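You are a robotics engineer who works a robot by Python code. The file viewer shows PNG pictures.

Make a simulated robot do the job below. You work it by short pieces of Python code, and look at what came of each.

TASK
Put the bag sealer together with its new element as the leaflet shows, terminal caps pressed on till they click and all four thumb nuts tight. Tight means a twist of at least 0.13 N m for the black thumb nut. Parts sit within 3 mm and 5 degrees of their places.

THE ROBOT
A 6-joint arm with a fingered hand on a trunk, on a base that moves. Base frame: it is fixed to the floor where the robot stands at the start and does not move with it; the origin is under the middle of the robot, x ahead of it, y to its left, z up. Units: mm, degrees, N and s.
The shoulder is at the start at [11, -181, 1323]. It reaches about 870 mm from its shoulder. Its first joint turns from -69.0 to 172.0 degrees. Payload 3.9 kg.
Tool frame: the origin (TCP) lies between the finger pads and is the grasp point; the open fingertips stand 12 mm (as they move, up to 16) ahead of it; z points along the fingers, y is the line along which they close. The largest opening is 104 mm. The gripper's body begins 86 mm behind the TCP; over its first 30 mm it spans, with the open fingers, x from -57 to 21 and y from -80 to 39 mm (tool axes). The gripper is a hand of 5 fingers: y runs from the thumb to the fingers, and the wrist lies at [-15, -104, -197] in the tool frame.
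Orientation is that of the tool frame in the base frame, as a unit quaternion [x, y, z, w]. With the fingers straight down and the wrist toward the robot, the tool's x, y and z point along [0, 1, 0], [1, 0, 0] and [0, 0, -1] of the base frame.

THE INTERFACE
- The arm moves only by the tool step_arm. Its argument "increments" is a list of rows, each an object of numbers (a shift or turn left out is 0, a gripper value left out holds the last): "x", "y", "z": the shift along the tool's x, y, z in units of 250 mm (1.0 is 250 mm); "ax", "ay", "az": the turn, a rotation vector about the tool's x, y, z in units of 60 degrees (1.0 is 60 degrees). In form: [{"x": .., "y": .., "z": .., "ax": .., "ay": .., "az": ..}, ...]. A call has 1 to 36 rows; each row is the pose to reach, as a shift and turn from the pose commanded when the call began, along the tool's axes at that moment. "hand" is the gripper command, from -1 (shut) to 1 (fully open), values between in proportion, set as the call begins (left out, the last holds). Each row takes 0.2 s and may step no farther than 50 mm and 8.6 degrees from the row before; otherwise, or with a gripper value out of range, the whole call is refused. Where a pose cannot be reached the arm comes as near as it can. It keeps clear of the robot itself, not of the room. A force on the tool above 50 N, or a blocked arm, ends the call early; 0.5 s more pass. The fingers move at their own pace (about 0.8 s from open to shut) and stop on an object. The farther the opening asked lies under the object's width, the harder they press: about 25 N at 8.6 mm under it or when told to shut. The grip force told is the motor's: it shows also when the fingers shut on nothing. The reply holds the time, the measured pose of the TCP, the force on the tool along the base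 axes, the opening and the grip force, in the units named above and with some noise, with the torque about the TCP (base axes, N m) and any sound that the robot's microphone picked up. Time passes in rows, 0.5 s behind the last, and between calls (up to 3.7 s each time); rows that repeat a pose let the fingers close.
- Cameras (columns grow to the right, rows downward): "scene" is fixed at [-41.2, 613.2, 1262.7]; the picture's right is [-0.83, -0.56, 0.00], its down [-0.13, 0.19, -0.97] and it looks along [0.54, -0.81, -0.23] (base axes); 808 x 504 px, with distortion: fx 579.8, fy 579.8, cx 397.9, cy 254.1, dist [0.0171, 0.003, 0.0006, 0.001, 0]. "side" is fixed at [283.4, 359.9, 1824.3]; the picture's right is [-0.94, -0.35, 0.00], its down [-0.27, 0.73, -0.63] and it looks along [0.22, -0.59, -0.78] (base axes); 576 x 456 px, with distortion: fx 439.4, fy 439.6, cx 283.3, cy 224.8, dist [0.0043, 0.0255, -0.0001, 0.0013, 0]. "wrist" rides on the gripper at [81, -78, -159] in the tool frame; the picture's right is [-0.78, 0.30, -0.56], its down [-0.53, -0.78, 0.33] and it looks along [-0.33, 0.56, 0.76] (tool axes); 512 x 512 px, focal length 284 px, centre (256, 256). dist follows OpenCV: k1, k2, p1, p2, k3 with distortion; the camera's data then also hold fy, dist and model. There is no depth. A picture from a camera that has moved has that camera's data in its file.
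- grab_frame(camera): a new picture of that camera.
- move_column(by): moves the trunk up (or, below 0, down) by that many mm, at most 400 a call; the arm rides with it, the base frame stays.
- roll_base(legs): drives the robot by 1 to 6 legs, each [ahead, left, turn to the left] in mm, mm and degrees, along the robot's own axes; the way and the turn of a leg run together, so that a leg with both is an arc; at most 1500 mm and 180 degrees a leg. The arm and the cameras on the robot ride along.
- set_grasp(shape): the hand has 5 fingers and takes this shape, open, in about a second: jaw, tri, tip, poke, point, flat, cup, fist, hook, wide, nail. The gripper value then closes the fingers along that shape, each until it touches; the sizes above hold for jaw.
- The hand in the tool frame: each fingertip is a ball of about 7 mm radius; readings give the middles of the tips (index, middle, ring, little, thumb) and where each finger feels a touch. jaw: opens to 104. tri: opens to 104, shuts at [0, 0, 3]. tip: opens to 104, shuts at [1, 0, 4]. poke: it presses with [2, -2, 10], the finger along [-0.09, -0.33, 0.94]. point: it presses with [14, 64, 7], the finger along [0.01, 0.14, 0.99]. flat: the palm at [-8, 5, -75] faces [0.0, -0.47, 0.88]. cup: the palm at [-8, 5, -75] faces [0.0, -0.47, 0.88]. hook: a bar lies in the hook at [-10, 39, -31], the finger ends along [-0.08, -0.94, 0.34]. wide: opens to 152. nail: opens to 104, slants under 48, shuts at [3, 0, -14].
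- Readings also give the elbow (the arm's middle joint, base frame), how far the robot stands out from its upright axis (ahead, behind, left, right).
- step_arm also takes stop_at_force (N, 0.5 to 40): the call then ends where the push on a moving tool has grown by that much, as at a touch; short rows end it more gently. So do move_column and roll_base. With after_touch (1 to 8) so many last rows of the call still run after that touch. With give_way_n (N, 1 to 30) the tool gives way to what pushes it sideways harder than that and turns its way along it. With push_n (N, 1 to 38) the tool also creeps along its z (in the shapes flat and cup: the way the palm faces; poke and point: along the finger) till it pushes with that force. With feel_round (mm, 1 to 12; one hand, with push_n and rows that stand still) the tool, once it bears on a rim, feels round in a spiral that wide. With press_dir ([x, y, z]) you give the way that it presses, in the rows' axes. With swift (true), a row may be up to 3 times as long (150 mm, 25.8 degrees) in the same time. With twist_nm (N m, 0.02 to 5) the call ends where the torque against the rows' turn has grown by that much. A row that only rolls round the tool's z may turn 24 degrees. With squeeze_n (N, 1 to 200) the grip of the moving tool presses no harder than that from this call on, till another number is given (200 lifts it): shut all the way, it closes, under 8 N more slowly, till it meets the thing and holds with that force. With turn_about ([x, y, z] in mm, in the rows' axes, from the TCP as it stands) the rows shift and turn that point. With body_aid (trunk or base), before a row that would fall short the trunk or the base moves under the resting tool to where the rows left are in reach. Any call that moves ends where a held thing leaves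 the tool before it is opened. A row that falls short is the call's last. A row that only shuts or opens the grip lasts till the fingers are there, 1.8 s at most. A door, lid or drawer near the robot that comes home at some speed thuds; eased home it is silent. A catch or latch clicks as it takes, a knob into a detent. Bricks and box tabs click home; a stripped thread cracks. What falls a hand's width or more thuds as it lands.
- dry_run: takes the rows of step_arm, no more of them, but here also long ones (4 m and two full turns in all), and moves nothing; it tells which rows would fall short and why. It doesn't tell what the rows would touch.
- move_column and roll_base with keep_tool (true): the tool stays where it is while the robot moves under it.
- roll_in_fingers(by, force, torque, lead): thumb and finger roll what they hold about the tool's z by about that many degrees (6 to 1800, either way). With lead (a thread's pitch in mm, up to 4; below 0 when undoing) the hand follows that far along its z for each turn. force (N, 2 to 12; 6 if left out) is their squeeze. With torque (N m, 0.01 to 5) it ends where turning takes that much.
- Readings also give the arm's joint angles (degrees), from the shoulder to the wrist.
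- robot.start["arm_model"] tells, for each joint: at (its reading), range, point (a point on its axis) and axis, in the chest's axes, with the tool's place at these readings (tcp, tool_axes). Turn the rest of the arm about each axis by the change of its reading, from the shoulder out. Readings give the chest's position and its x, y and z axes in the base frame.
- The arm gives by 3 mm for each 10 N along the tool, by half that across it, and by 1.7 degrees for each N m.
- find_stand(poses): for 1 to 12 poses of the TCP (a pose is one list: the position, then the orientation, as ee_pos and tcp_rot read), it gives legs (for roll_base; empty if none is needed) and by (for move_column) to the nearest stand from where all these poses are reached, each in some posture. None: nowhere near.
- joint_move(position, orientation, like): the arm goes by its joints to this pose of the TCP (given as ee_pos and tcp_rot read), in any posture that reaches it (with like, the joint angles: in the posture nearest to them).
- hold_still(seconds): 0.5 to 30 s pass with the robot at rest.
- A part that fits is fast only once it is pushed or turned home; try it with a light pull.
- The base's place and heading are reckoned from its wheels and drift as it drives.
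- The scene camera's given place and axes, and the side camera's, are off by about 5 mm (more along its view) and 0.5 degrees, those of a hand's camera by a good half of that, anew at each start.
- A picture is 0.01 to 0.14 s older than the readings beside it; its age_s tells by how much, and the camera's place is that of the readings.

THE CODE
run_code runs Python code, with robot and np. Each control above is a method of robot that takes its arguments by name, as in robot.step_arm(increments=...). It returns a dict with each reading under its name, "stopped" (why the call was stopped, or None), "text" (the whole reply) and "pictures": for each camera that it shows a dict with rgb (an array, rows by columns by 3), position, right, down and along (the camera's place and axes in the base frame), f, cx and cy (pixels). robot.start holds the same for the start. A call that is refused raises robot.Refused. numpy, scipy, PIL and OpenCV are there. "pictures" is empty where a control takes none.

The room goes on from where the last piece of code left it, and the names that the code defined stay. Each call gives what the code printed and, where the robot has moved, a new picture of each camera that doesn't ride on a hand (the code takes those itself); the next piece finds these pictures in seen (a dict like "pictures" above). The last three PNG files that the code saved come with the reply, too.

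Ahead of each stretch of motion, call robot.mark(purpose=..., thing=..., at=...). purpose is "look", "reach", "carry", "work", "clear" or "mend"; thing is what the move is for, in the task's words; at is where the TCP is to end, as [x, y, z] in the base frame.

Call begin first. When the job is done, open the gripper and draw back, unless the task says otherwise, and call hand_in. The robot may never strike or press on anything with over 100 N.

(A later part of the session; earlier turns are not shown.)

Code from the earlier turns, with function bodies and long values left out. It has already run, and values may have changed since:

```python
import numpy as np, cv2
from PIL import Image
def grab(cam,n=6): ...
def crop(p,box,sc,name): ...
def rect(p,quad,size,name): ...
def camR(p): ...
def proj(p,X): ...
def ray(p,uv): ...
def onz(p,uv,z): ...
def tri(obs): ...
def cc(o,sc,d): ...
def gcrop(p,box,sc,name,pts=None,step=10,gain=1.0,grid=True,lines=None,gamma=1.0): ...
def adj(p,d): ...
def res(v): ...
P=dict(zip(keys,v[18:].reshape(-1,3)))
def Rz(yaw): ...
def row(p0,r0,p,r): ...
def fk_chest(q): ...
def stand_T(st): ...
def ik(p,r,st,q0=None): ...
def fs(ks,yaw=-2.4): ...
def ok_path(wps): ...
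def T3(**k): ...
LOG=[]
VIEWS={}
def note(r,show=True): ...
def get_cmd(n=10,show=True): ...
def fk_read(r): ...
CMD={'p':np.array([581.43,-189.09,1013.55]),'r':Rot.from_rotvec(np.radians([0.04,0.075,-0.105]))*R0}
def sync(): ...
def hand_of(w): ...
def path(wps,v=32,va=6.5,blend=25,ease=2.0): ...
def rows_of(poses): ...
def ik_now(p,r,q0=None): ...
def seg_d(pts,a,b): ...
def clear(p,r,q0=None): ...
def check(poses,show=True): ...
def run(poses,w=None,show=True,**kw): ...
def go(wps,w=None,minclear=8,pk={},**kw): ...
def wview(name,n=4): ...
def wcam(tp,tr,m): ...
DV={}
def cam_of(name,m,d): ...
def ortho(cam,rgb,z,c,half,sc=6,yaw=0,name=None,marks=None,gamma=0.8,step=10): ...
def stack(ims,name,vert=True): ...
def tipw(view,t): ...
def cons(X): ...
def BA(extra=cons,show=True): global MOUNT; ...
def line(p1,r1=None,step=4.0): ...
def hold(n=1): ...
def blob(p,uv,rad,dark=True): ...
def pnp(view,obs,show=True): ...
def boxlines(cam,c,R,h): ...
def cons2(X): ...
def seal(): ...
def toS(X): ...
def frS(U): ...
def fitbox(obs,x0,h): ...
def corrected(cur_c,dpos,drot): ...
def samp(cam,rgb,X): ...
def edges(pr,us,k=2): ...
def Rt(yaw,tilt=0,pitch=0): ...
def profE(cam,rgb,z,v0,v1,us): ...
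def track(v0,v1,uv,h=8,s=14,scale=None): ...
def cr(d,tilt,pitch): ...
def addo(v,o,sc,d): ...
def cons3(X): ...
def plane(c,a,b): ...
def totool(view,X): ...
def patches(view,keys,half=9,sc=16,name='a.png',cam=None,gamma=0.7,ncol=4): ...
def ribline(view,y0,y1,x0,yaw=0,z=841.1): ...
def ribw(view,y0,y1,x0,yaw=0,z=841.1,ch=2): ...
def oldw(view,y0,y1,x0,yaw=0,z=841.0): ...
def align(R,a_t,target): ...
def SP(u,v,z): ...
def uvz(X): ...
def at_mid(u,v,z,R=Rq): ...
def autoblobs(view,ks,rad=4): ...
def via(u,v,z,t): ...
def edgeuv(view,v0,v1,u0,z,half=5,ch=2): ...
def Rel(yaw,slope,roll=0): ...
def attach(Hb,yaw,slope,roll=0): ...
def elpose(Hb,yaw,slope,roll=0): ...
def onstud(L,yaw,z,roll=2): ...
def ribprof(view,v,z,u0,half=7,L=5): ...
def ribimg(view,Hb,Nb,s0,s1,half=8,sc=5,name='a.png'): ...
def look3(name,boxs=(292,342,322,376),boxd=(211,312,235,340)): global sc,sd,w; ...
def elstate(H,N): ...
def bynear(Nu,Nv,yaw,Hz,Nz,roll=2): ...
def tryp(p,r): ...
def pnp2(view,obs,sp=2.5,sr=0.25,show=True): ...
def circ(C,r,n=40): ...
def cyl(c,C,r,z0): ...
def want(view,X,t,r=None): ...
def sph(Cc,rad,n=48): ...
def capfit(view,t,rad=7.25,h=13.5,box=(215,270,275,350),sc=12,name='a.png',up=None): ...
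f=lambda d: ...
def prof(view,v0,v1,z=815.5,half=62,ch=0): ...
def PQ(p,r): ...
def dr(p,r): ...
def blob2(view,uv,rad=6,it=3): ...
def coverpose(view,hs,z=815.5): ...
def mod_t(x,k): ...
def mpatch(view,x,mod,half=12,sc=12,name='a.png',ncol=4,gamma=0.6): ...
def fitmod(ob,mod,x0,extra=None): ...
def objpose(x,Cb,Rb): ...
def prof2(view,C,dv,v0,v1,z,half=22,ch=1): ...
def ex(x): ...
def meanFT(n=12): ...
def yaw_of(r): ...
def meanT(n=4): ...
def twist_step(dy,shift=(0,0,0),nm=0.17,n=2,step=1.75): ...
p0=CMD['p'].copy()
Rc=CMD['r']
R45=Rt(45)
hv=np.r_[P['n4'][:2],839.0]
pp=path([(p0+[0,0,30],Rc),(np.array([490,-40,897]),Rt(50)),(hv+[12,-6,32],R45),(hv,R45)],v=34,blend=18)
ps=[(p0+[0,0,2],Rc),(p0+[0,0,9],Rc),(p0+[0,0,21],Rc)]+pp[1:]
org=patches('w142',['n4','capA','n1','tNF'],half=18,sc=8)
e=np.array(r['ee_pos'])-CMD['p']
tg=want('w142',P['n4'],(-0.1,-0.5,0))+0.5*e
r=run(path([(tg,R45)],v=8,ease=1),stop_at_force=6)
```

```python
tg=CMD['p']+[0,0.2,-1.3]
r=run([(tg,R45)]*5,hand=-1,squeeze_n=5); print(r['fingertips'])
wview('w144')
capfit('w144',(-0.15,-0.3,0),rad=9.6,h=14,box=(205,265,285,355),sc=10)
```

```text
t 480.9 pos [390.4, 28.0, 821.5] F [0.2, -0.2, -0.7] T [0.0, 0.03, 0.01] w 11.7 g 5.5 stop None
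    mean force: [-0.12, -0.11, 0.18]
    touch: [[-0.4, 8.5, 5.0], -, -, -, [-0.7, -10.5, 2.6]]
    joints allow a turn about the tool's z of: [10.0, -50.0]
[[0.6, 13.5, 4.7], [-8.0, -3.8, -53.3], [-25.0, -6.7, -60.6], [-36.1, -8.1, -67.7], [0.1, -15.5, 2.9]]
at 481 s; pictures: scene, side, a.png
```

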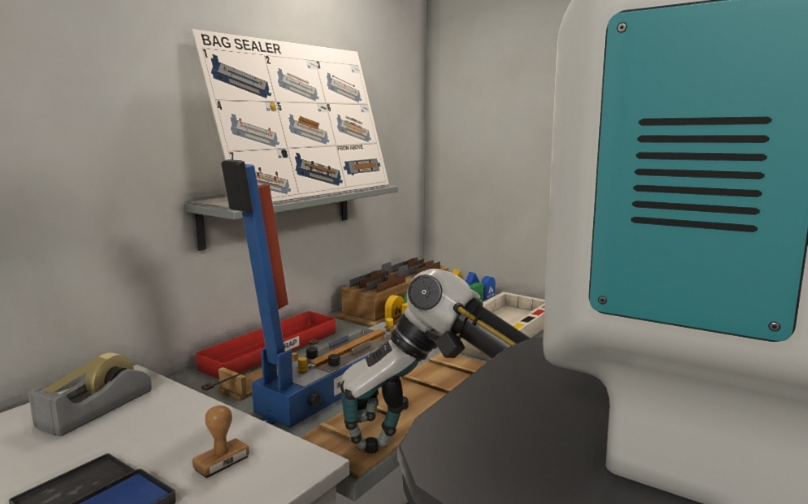

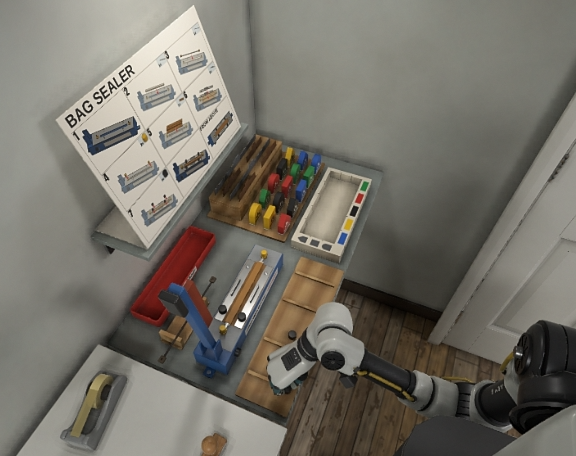

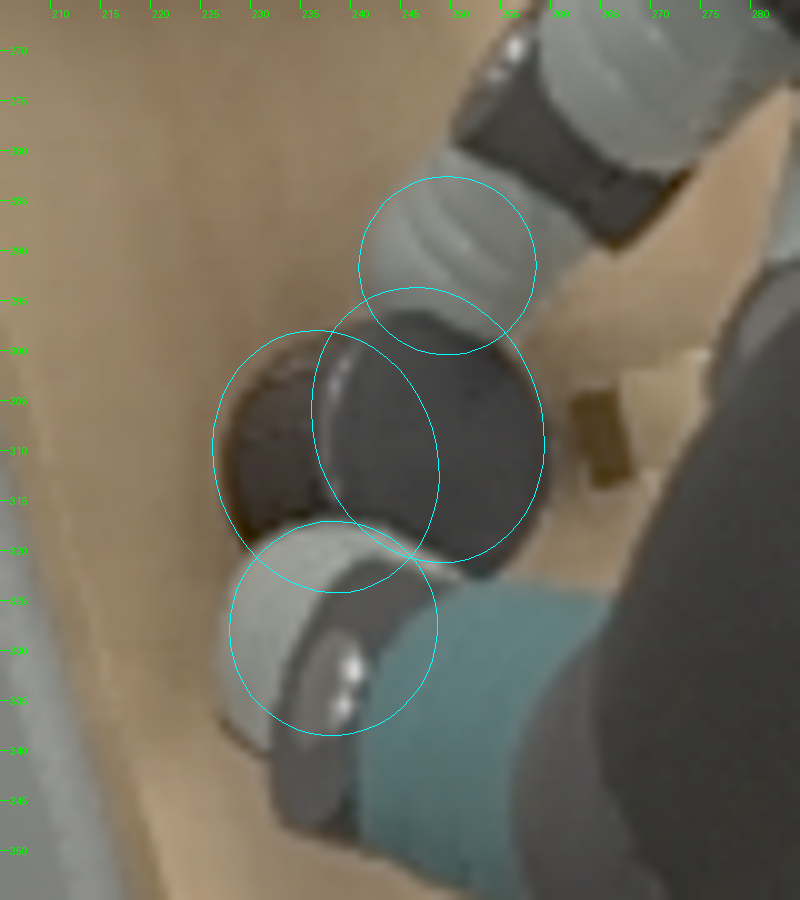

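```python
p0=CMD['p'].copy(); mid=np.array([455,-15,903.]); R55=Rt(55)
ps=[(p0+[0,0,4],R45),(p0+[0,0,12],R45)]+path([(p0+[0,0,50],R45),(mid,R55)],v=26,blend=18)[1:]
check(ps); print(np.array([p for p,r in ps]).round(0))
robot.mark(purpose='carry',thing='thumb nut',at=np.r_[P['sFB'][:2],888].tolist())
r=run(ps)
assert not r['stopped']
r=robot.roll_base(legs=[[0,-140,0]]); note(r); print(r['text']); sync()
wview('w145')
Image.fromarray(VIEWS['w145']['rgb']).resize((1024,1024),Image.BICUBIC).save('b.png')
```

```text
9 rows {'lever': ('kn', 45), 'shelf': ('kn', 210)} q [ 15.  19.   0. 111.  49. -96. -37.] elbow [119. -83. 975.] every row is in reach
[[391.  27. 825.]
 [391.  27. 833.]
 [391.  27. 846.]
 [393.  25. 866.]
 [406.  17. 878.]
 [423.   6. 887.]
 [440.  -6. 896.]
 [451. -12. 901.]
 [455. -15. 903.]]
t 483.4 pos [456.0, -15.1, 904.9] F [0.1, 0.0, -0.6] T [-0.01, -0.01, -0.01] w 11.7 g 5.0 stop None
    touch: [[0.5, 9.0, 4.5], -, -, -, [-1.5, -11.3, 2.3]]
    joints allow a turn about the tool's z of: [50.0, -30.0]
t 484.8 pos [453.2, -162.7, 904.5] F [0.5, -0.9, 0.1] T [0.05, -0.03, -0.01] w 11.8 g 4.7 stop None
    touch: [[-0.5, 8.1, 3.2], -, -, -, [-0.5, -10.4, 2.3]]
time_s: 484.8
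ee_pos: [453.2, -162.7, 904.5]
tcp_rot: [0.303, 0.953, 0.001, 0.0]
wrist_force: [0.5, -0.9, 0.1]
torque: [0.05, -0.03, -0.01]
width: 11.8
gripper_force: 4.7
shape: tip
fingertips: [[0.6, 13.5, 4.7], [-8.3, -2.9, -57.2], [-24.8, -5.2, -64.2], [-36.3, -6.0, -69.8], [0.7, -16.1, 2.8]]
touch: [[-0.5, 8.1, 3.2], -, -, -, [-0.5, -10.4, 2.3]]
joint angles: [15.3, 18.0, 0.0, 112.5, 47.6, -97.5, -36.9]
elbow: [120.3, -220.7, 975.5]
trunk travel left (down, up): [-376.0, 82.0]
robot x, y, heading: [1.0, 63.4, -0.4]
stands out: [519.0, 284.0, 284.0, 369.0]
chest position: [-23.1, 53.1, 1272.2]
chest axes: [[0.9998, -0.0066, -0.0197], [0.0067, 0.9999, 0.0076], [0.0196, -0.0078, 0.9998]]
cmd [ 452.78 -159.79  904.9 ] rot err [ 0.11  0.04 54.82] rms 0.3598584734943958
at 485 s; pictures: scene, side, b.png
```

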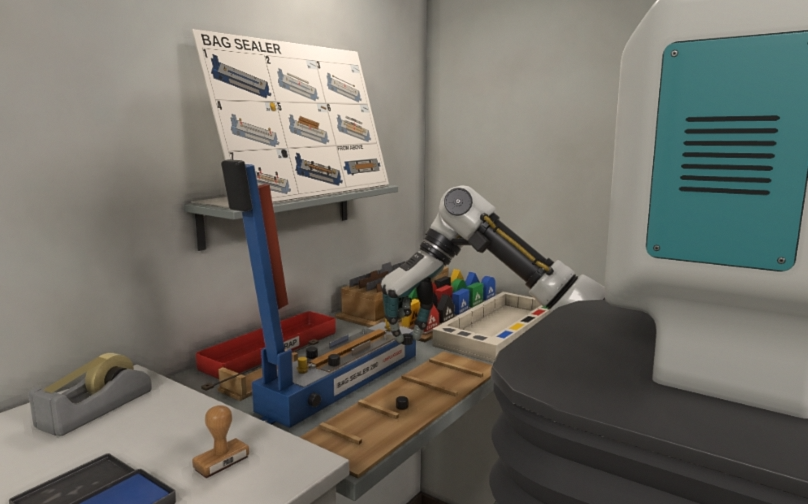

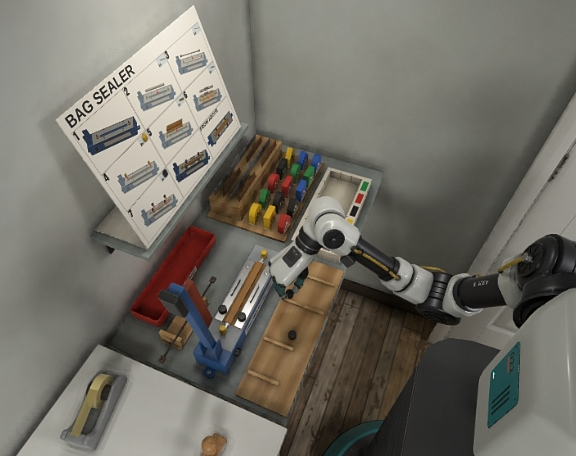

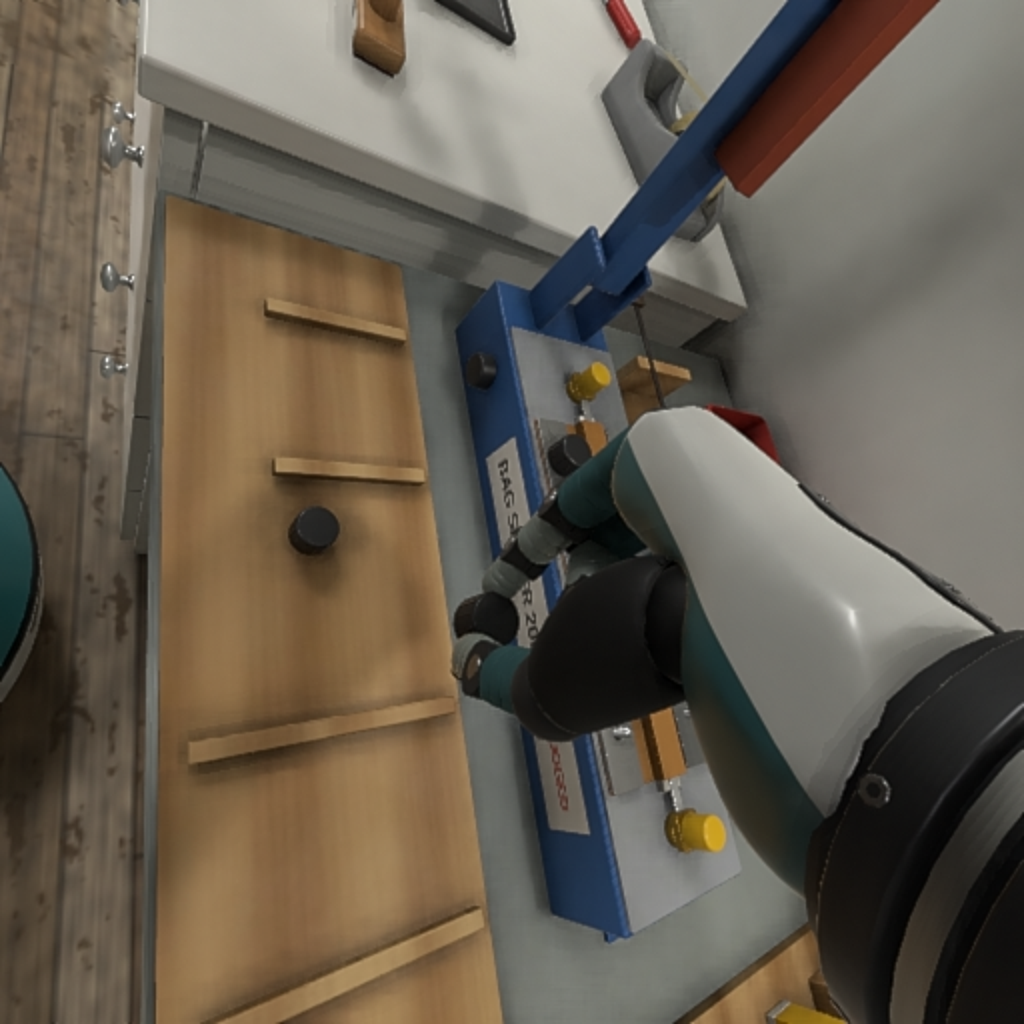

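```python
DV['w145']=np.r_[np.array(r['ee_pos'])-CMD['p']+[0,1,1],0,0,0]
org=patches('w145',['capA','capB','n1','sFF','tNF','pFF'],half=15,sc=10,ncol=3); print(org)
```

```text
{'capA': (286, 172), 'capB': (342, 402), 'n1': (144, 247), 'sFF': (299, 351), 'tNF': (274, 210), 'pFF': (300, 452)}
at 485 s; pictures: a.png
```

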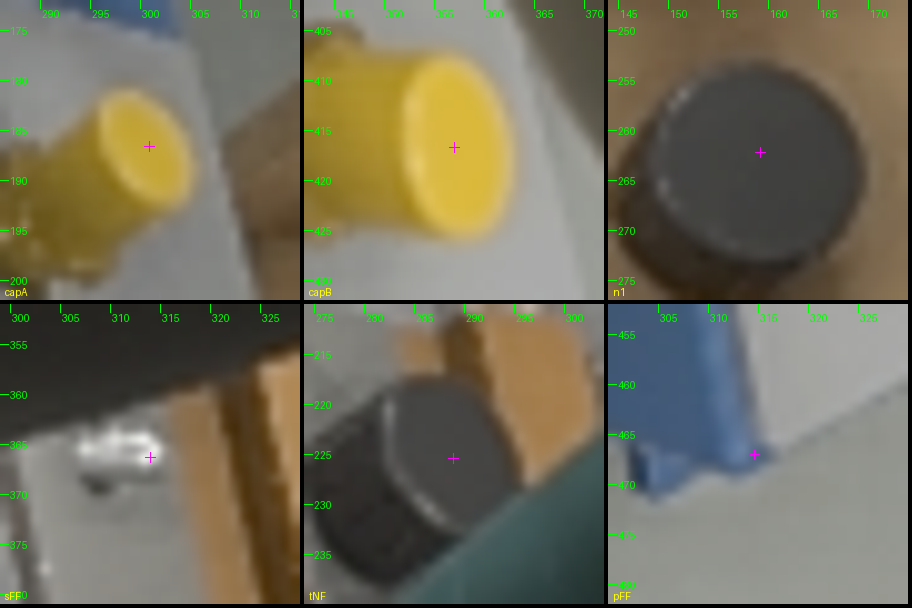

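```python
c=pnp2('w145',{'capA':(300.4,186.8),'capB':(357.4,416.6),'n1':(158.9,263.2),'tNF':(288.8,225.2)})
print(np.array(r['ee_pos'])-CMD['p'])
R70=Rt(70); hv=np.r_[P['sFB'][:2],888.0]+[0.3,0.8,0]
ps=path([(hv+[-10,4,12],R70),(hv,R70)],v=28,blend=18); w,tx=check(ps); print(np.array([p for p,r in ps]).round(0))
print(dr(np.r_[P['sFB'][:2],872],R70))
assert 'every row' in tx
robot.mark(purpose='carry',thing='thumb nut',at=hv.tolist())
r=run(ps)
wview('w146'); DV['w146']=np.r_[np.array(r['ee_pos'])-CMD['p']+[-0.8,0.5,1.8],-0.2,0.4,0]
Image.fromarray(VIEWS['w146']['rgb']).resize((1024,1024),Image.BICUBIC).save('b.png')
capfit('w146',(-0.6,-1.2,0),rad=9.6,h=14,box=(195,265,285,355),sc=10,name='c.png')
org=patches('w146',['capA','capB','tNB','tNF','sFF','n1','pFF','oFh'],half=16,sc=9,ncol=4); print(org)
```

```text
w145 [ 0.49 -1.39  0.6   0.05 -0.   -0.25] {'capA': [0.1, -0.2], 'capB': [0.0, 0.1], 'n1': [0.1, -0.2], 'tNF': [-0.2, 0.4]}
[ 0.42 -2.91 -0.4 ]
8 rows {'lever': ('kn', 140), 'shelf': ('hand', 82)} q [ 50.  16.   0.  52.  46. -94. -75.] elbow [ 274. -216. 1086.] every row is in reach
[[ 462. -164.  905.]
 [ 480. -172.  904.]
 [ 504. -183.  903.]
 [ 528. -193.  902.]
 [ 552. -204.  901.]
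 [ 575. -214.  899.]
 [ 588. -220.  892.]
 [ 591. -221.  888.]]
every row is in reach
t 487.5 pos [592.4, -222.1, 889.6] F [0.0, -0.6, -0.3] T [0.02, -0.02, -0.01] w 11.7 g 5.0 stop None
    touch: [[-0.1, 9.0, 3.7], -, -, -, [-0.4, -11.4, 2.8]]
    joints allow a turn about the tool's z of: [180.0, -10.0]
{'capA': (215, 97), 'capB': (180, 364), 'tNB': (231, 151), 'tNF': (181, 125), 'sFF': (146, 284), 'n1': (0, 119), 'pFF': (89, 417), 'oFh': (272, 256)}
at 488 s; pictures: scene, side, b.png, c.png, a.png
```

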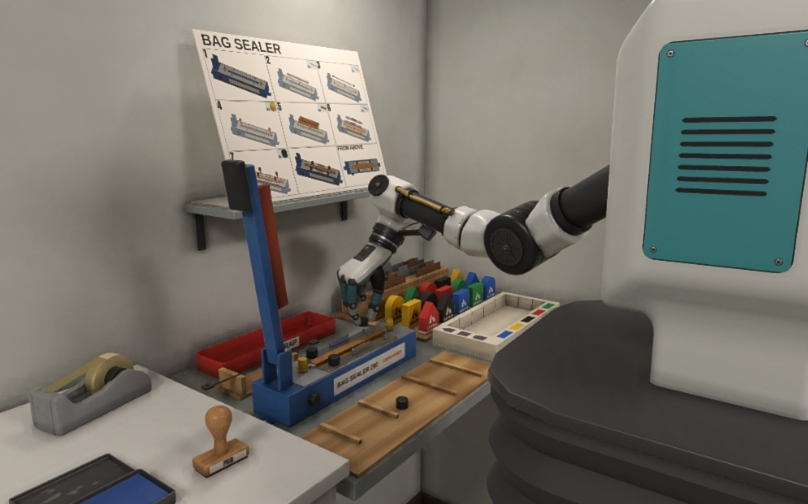

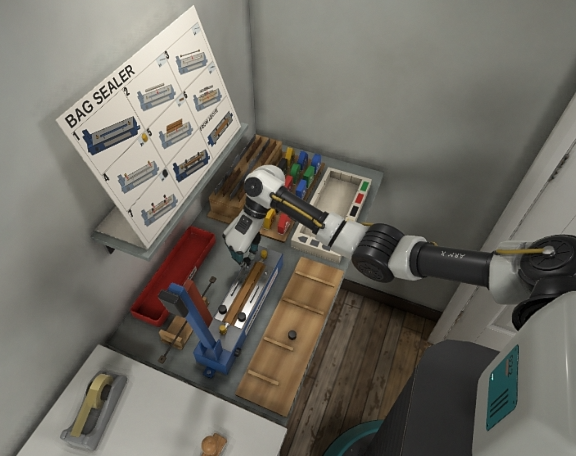

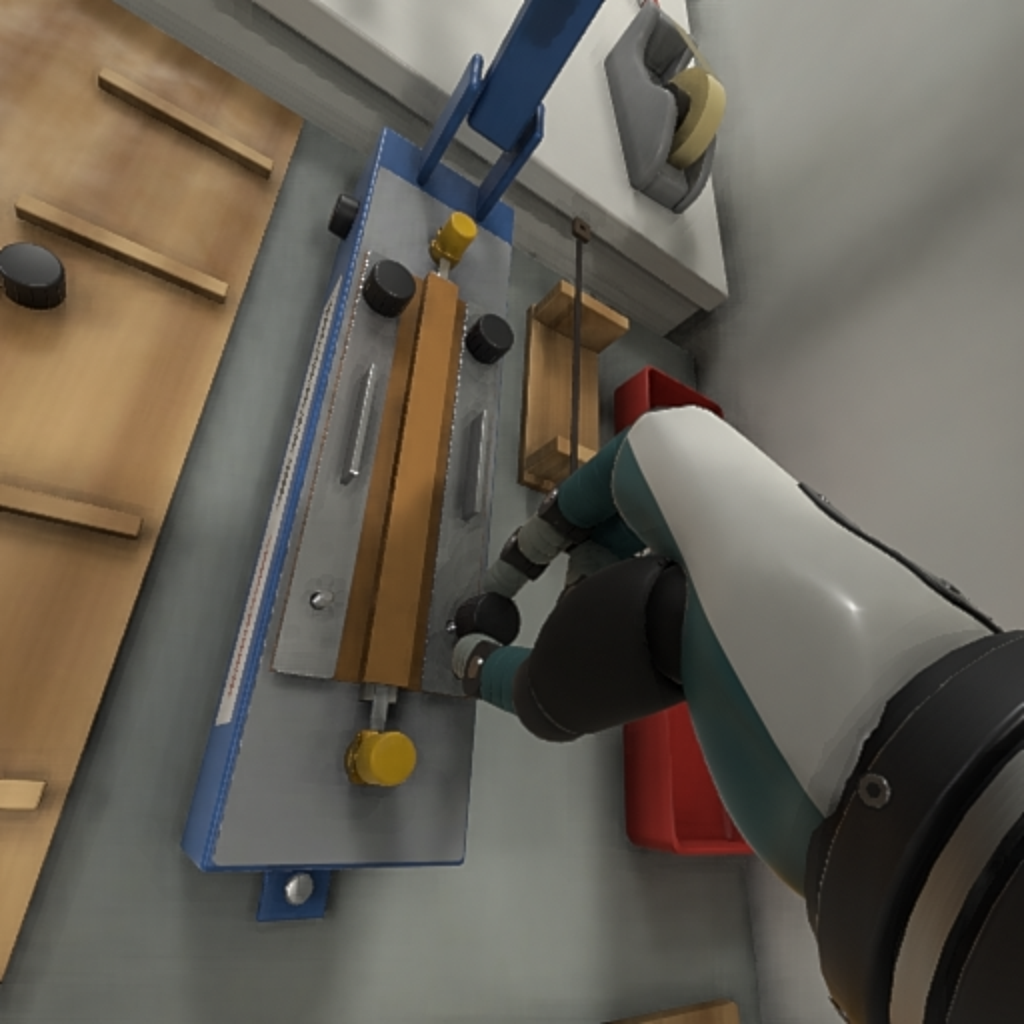

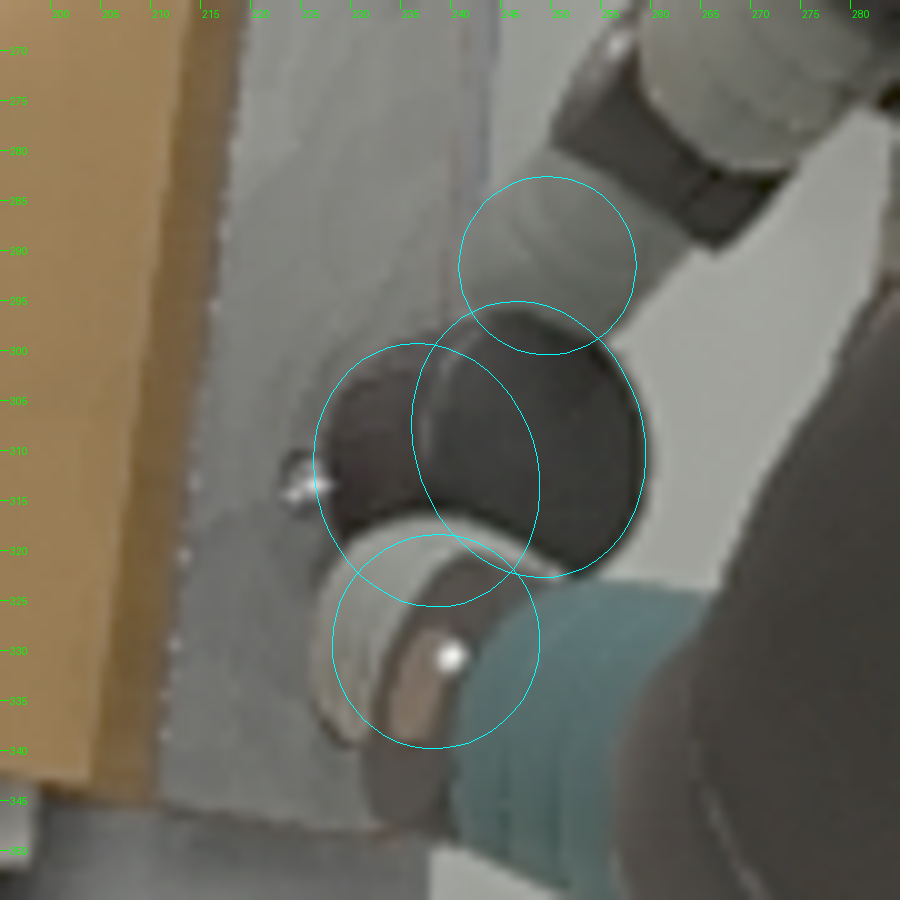

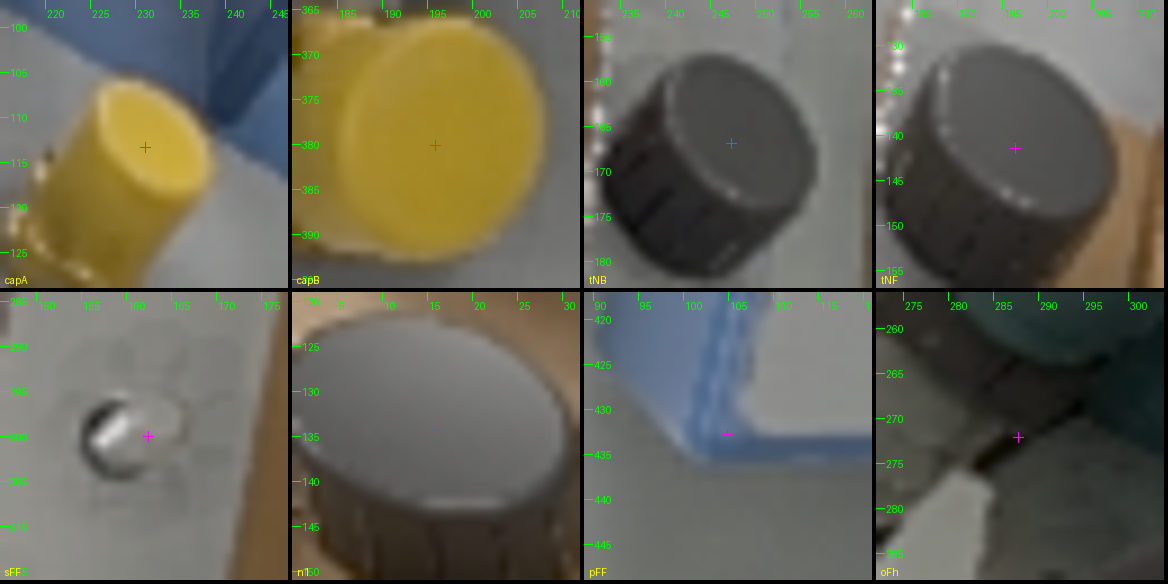

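```python
c=pnp2('w146',{'capA':(232.2,112.4),'capB':(196.6,379.3),'tNB':(248.3,165.5),'tNF':(197.5,139.5),'sFF':(163.2,298.8)})
ts=totool('w146',P['sFB']); e=np.array(r['ee_pos'])-CMD['p']; print(ts,e)
L=cyl(c,P['sFB'],2.5,859.2)
gcrop(VIEWS['w146'],(205,280,265,335),14,'a.png',lines=L,gamma=0.7)
sc=grab('scene'); gcrop(sc,(335,295,395,355),14,'b.png',gamma=0.7)
```

```text
w146 [ 0.36 -0.67  1.48 -0.06  0.02  0.15] {'capA': [-0.0, -0.4], 'capB': [0.2, 0.1], 'tNB': [0.0, 0.3], 'tNF': [-0.0, 0.2], 'sFF': [-0.2, -0.2]}
[ 0.57 -0.32 23.37] [ 0.92 -0.8   1.6 ]
at 488 s; pictures: a.png, b.png
```

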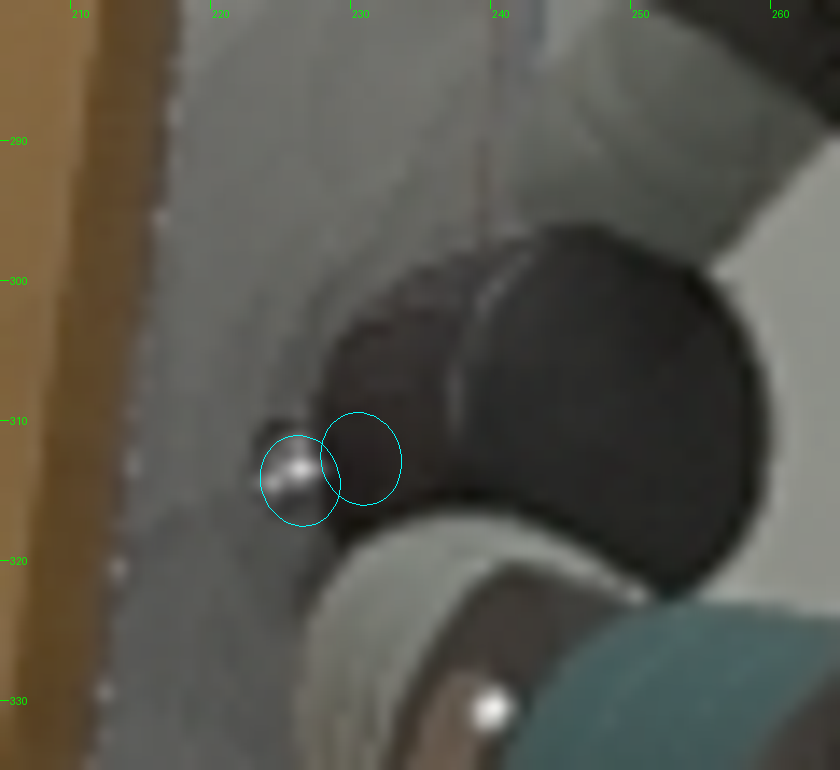

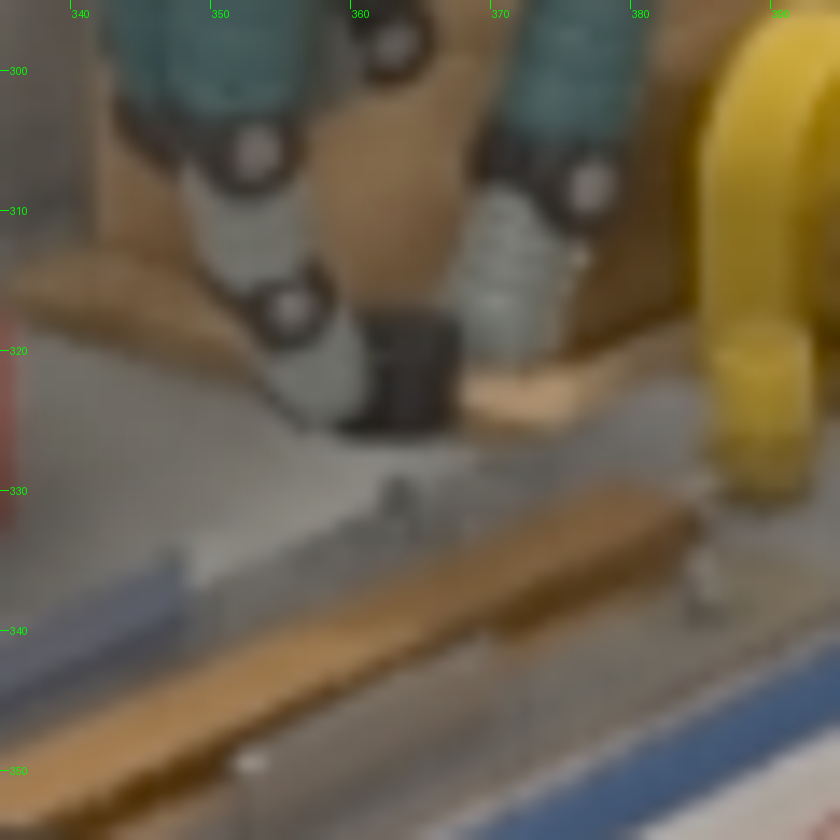

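```python
p0=CMD['p'].copy(); d=np.array([0.2,0.7,0])
ps=[(p0+d+[0,0,-z],R70) for z in (2.5,5.5,8,10,11.5,12.7,13.7,14.6,15.4)]
robot.mark(purpose='carry',thing='thumb nut',at=(p0+d+[0,0,-13]).tolist())
r=run(ps,stop_at_force=2); print(CMD['p'], r['fingertips'])
wview('w147'); DV['w147']=DV['w146'].copy()
capfit('w147',(-0.15,-0.5,0),rad=9.6,h=14,box=(195,265,285,355),sc=10,name='c.png')
sc=grab('scene'); gcrop(sc,(335,295,395,355),14,'b.png',gamma=0.7)
org=patches('w147',['capA','capB','tNB','tNF','sFF'],half=16,sc=9,ncol=3); print(org)
```

```text
t 489.6 pos [591.7, -218.9, 876.5] F [-1.4, -0.2, 0.4] T [0.0, 0.01, 0.0] w 11.6 g 5.0 stop stopped in row 8: the force on the tool changed by as much as was asked; the commanded pose now lies on the row's line, as far along as the tool got
    touch: [[-0.1, 9.4, 4.0], -, -, -, [-0.9, -10.6, 2.2]]
    joints allow a turn about the tool's z of: [180.0, -10.0]
    stopped in row 8: the force on the tool changed by as much as was asked; the commanded pose now lies on the row's line, as far along as the tool got
cmd [ 591.61 -220.7   876.22] rot err [ 0.03 -0.   69.99] rms 0.3573710629800344
[ 591.61 -220.7   876.22] [[0.6, 13.5, 4.7], [-8.3, -2.9, -57.2], [-24.8, -5.2, -64.2], [-36.3, -6.0, -69.8], [0.9, -16.3, 3.6]]
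{'capA': (222, 87), 'capB': (189, 365), 'tNB': (239, 143), 'tNF': (187, 115), 'sFF': (152, 280)}
at 490 s; pictures: scene, side, c.png, b.png, a.png
```

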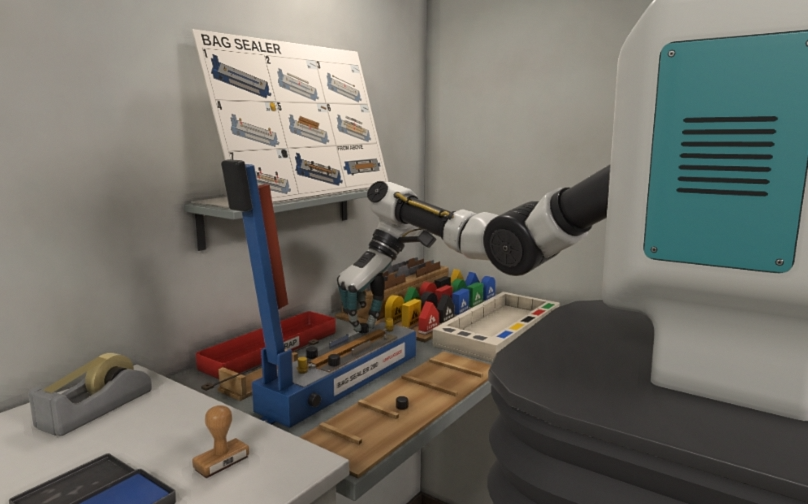

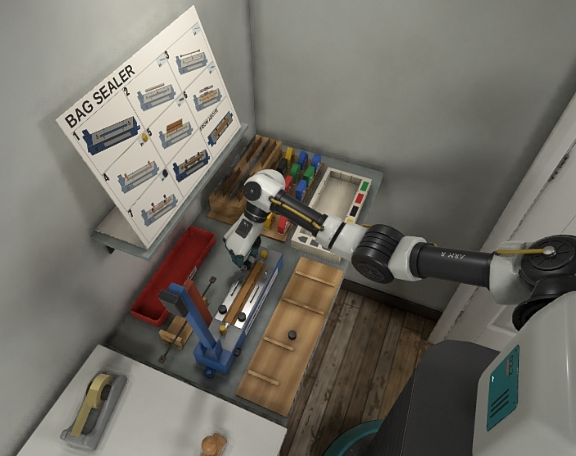

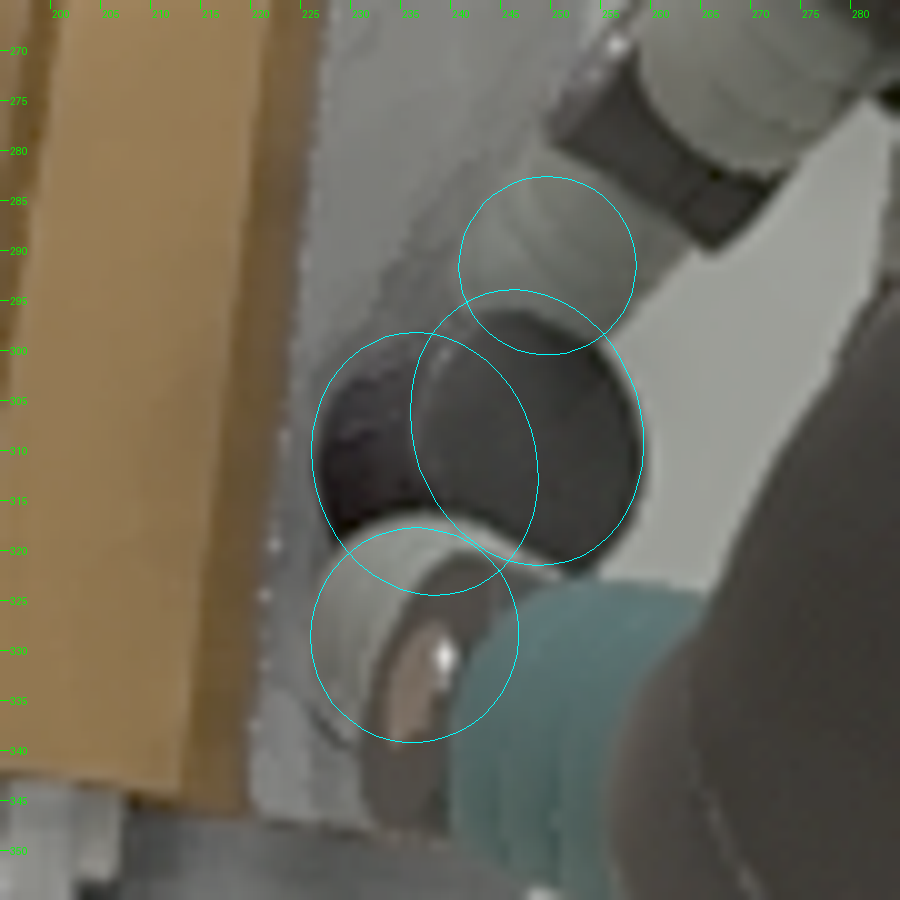

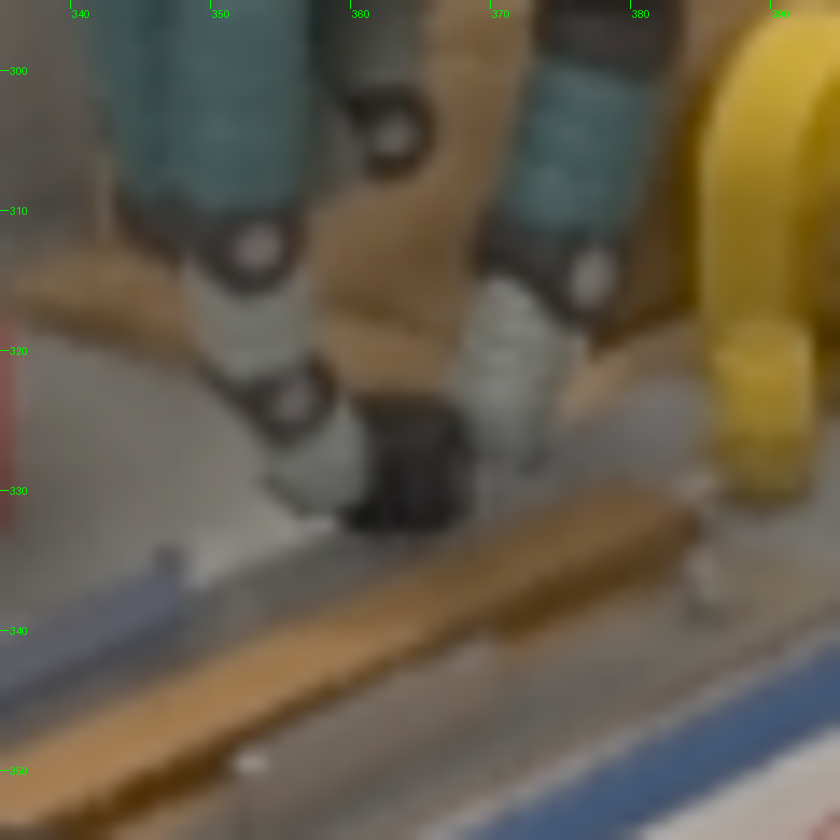

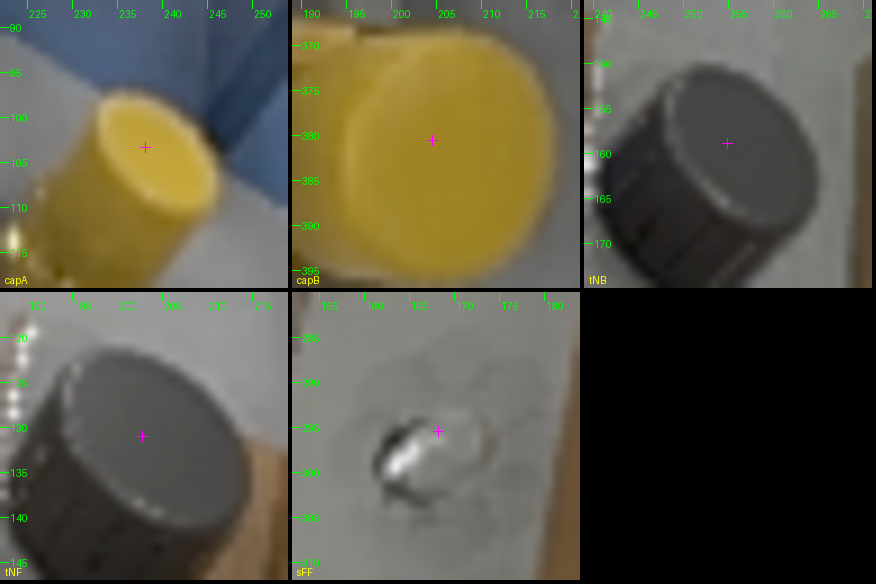

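```python
c=pnp2('w147',{'capA':(239.6,103.9),'capB':(206.3,382.3),'tNB':(256.4,159.2),'tNF':(204.3,131.3),'sFF':(170.0,296.8)})
print(totool('w147',np.r_[P['sFB'][:2],876.4]), tipw('w147',(0,0,0)))
L=cyl(c,np.r_[P['sFB'][:2],876.4],9.6,862.4)
gcrop(VIEWS['w147'],(205,275,275,345),12,'a.png',lines=L,gamma=0.6)
```

```text
w147 [-0.4   0.24  0.42 -0.07  0.01  0.19] {'capA': [-0.0, -0.3], 'capB': [0.2, 0.0], 'tNB': [0.0, 0.2], 'tNF': [-0.0, 0.2], 'sFF': [-0.2, -0.1]}
[-0.52 -1.55  0.24] [ 591.21 -220.46  876.64]
at 490 s; pictures: a.png
```

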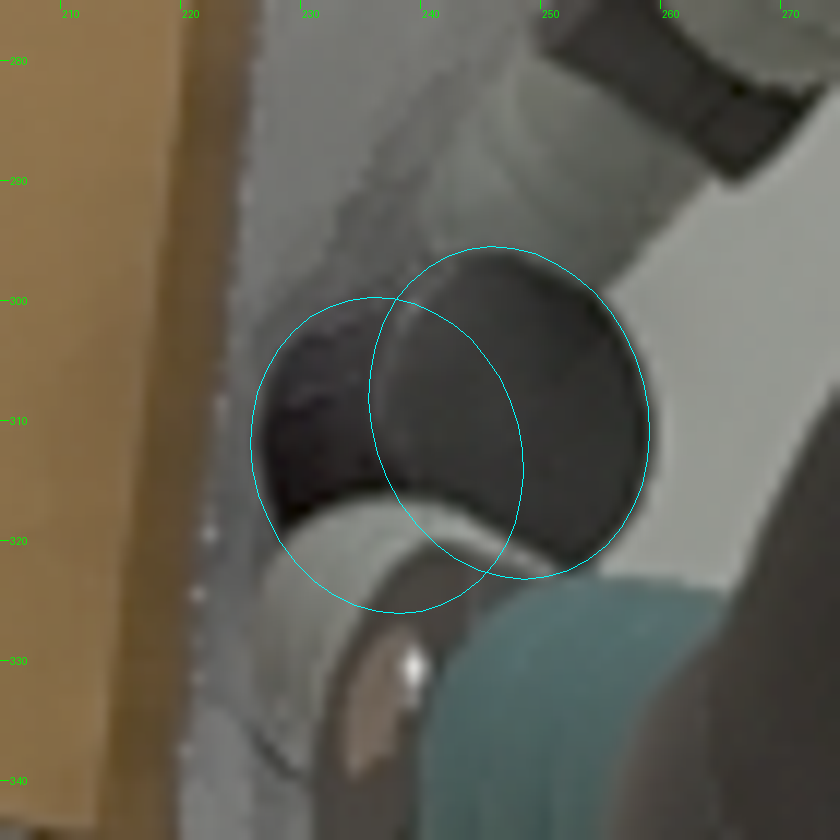

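```python
robot.mark(purpose='work',thing='thumb nut',at=(CMD['p']+[0,0,-3.3]).tolist())
r=robot.roll_in_fingers(by=1160,force=7,lead=1.12); note(r); print(r['fingertips']); sync()
wview('w148'); DV['w148']=DV['w147'].copy()
capfit('w148',(0.3,0,-0.3),rad=9.6,h=14,box=(195,265,285,355),sc=10,name='c.png')
sc=grab('scene'); gcrop(sc,(335,295,395,355),14,'b.png',gamma=0.7)
org=patches('w148',['capA','capB','tNB','tNF','sFF'],half=16,sc=9,ncol=3); print(org)
```

```text
t 537.3 pos [591.7, -219.6, 873.3] F [0.6, 0.4, -0.8] T [-0.02, 0.02, 0.0] w 20.9 g 0.1 stop it turns too hard, or the strokes slip, at about 0.10 N m
    fingers rolled: 1051.0
    strokes: 24
    stopped: it turns too hard, or the strokes slip, at about 0.10 N m
[[-0.4, 17.7, 5.8], [-7.5, -2.9, -49.0], [-24.8, -5.3, -58.5], [-35.4, -6.3, -63.5], [1.3, -21.3, 3.7]]
cmd [ 591.94 -220.91  873.07] rot err [ 0.03  0.02 69.99] rms 0.5089038678426117
{'capA': (225, 85), 'capB': (192, 366), 'tNB': (242, 141), 'tNF': (190, 113), 'sFF': (155, 279)}
at 537 s; pictures: scene, side, c.png, b.png, a.png
```

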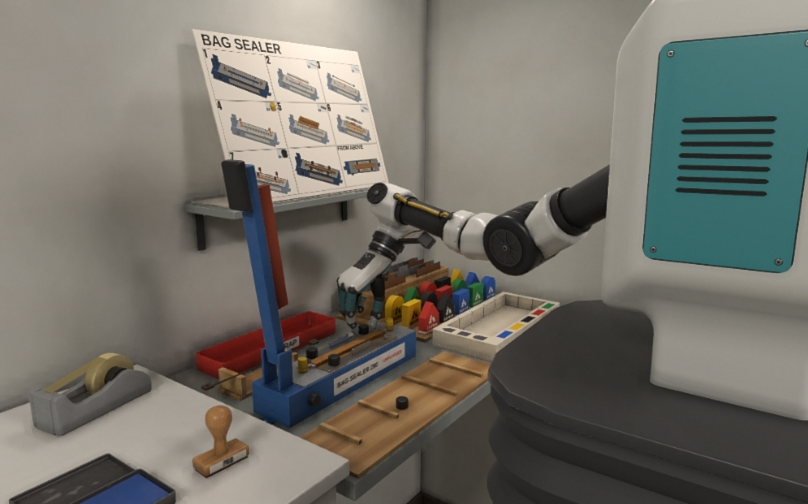

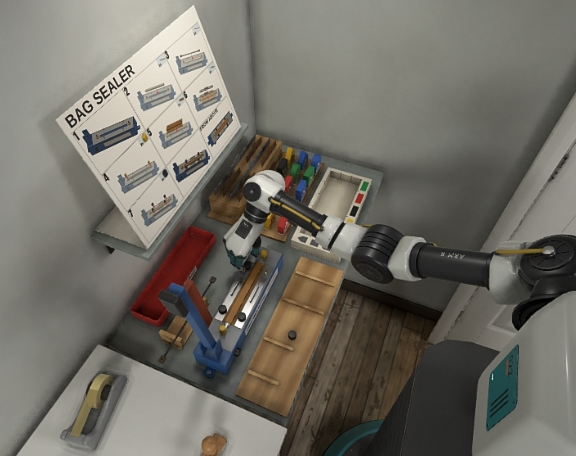

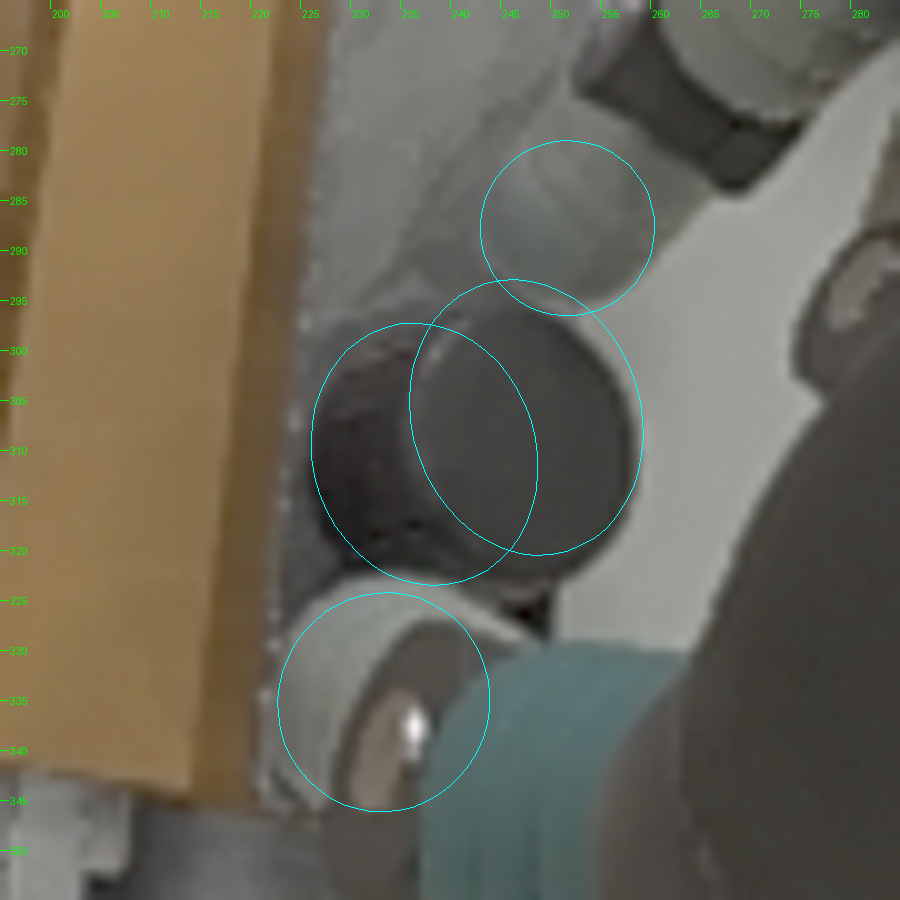

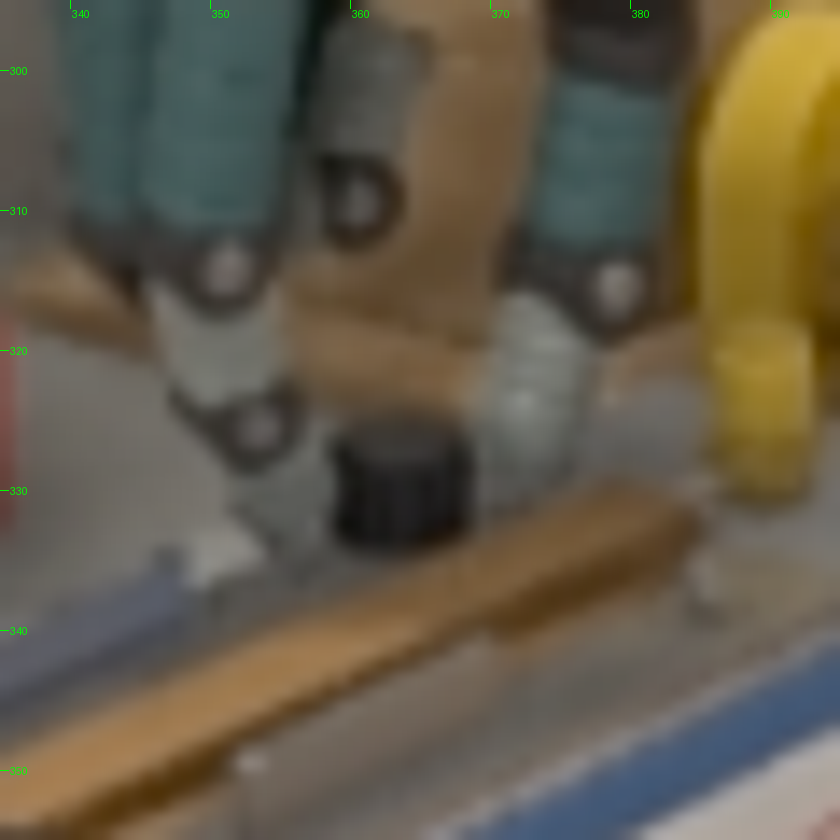

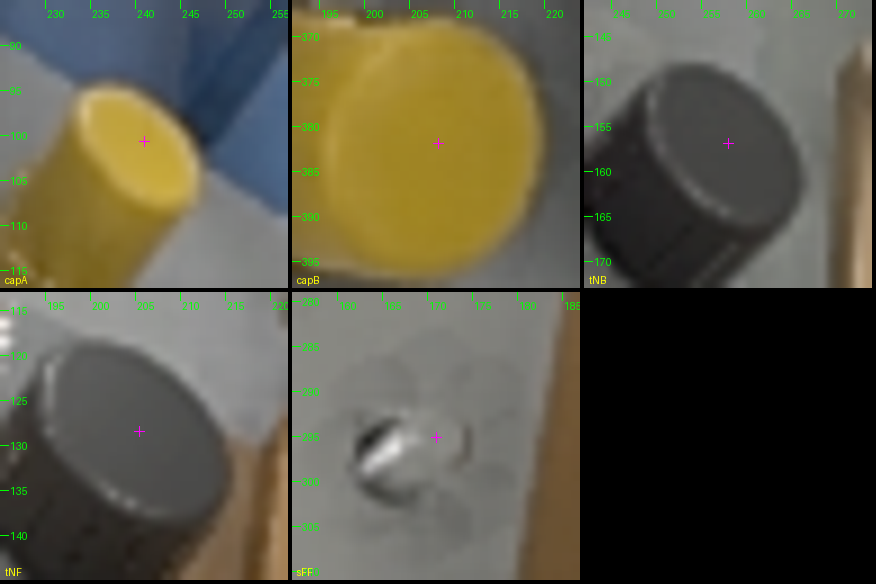

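```python
c=pnp2('w148',{'capA':(240.4,101.3),'capB':(207.8,382.3),'tNB':(257.7,157.1),'tNF':(204.8,128.5),'sFF':(170.9,295.6)})
P['tFB']=np.r_[P['sFB'][:2],873.3]; P['tFF']=np.r_[P['sFF'][:2],873.3]
tn=totool('w148',P['tFB']); print(tn, tipw('w148',(0,0,0)))
L=cyl(c,P['tFB'],9.6,859.3)
gcrop(VIEWS['w148'],(205,275,275,345),12,'a.png',lines=L,gamma=0.6)
```

```text
w148 [-0.24  0.39  0.61 -0.01  0.02  0.12] {'capA': [0.0, -0.4], 'capB': [0.2, 0.0], 'tNB': [-0.2, 0.1], 'tNF': [0.1, 0.3], 'sFF': [-0.3, -0.1]}
[-0.04 -1.66  0.38] [ 591.71 -220.52  873.68]
at 537 s; pictures: a.png
```

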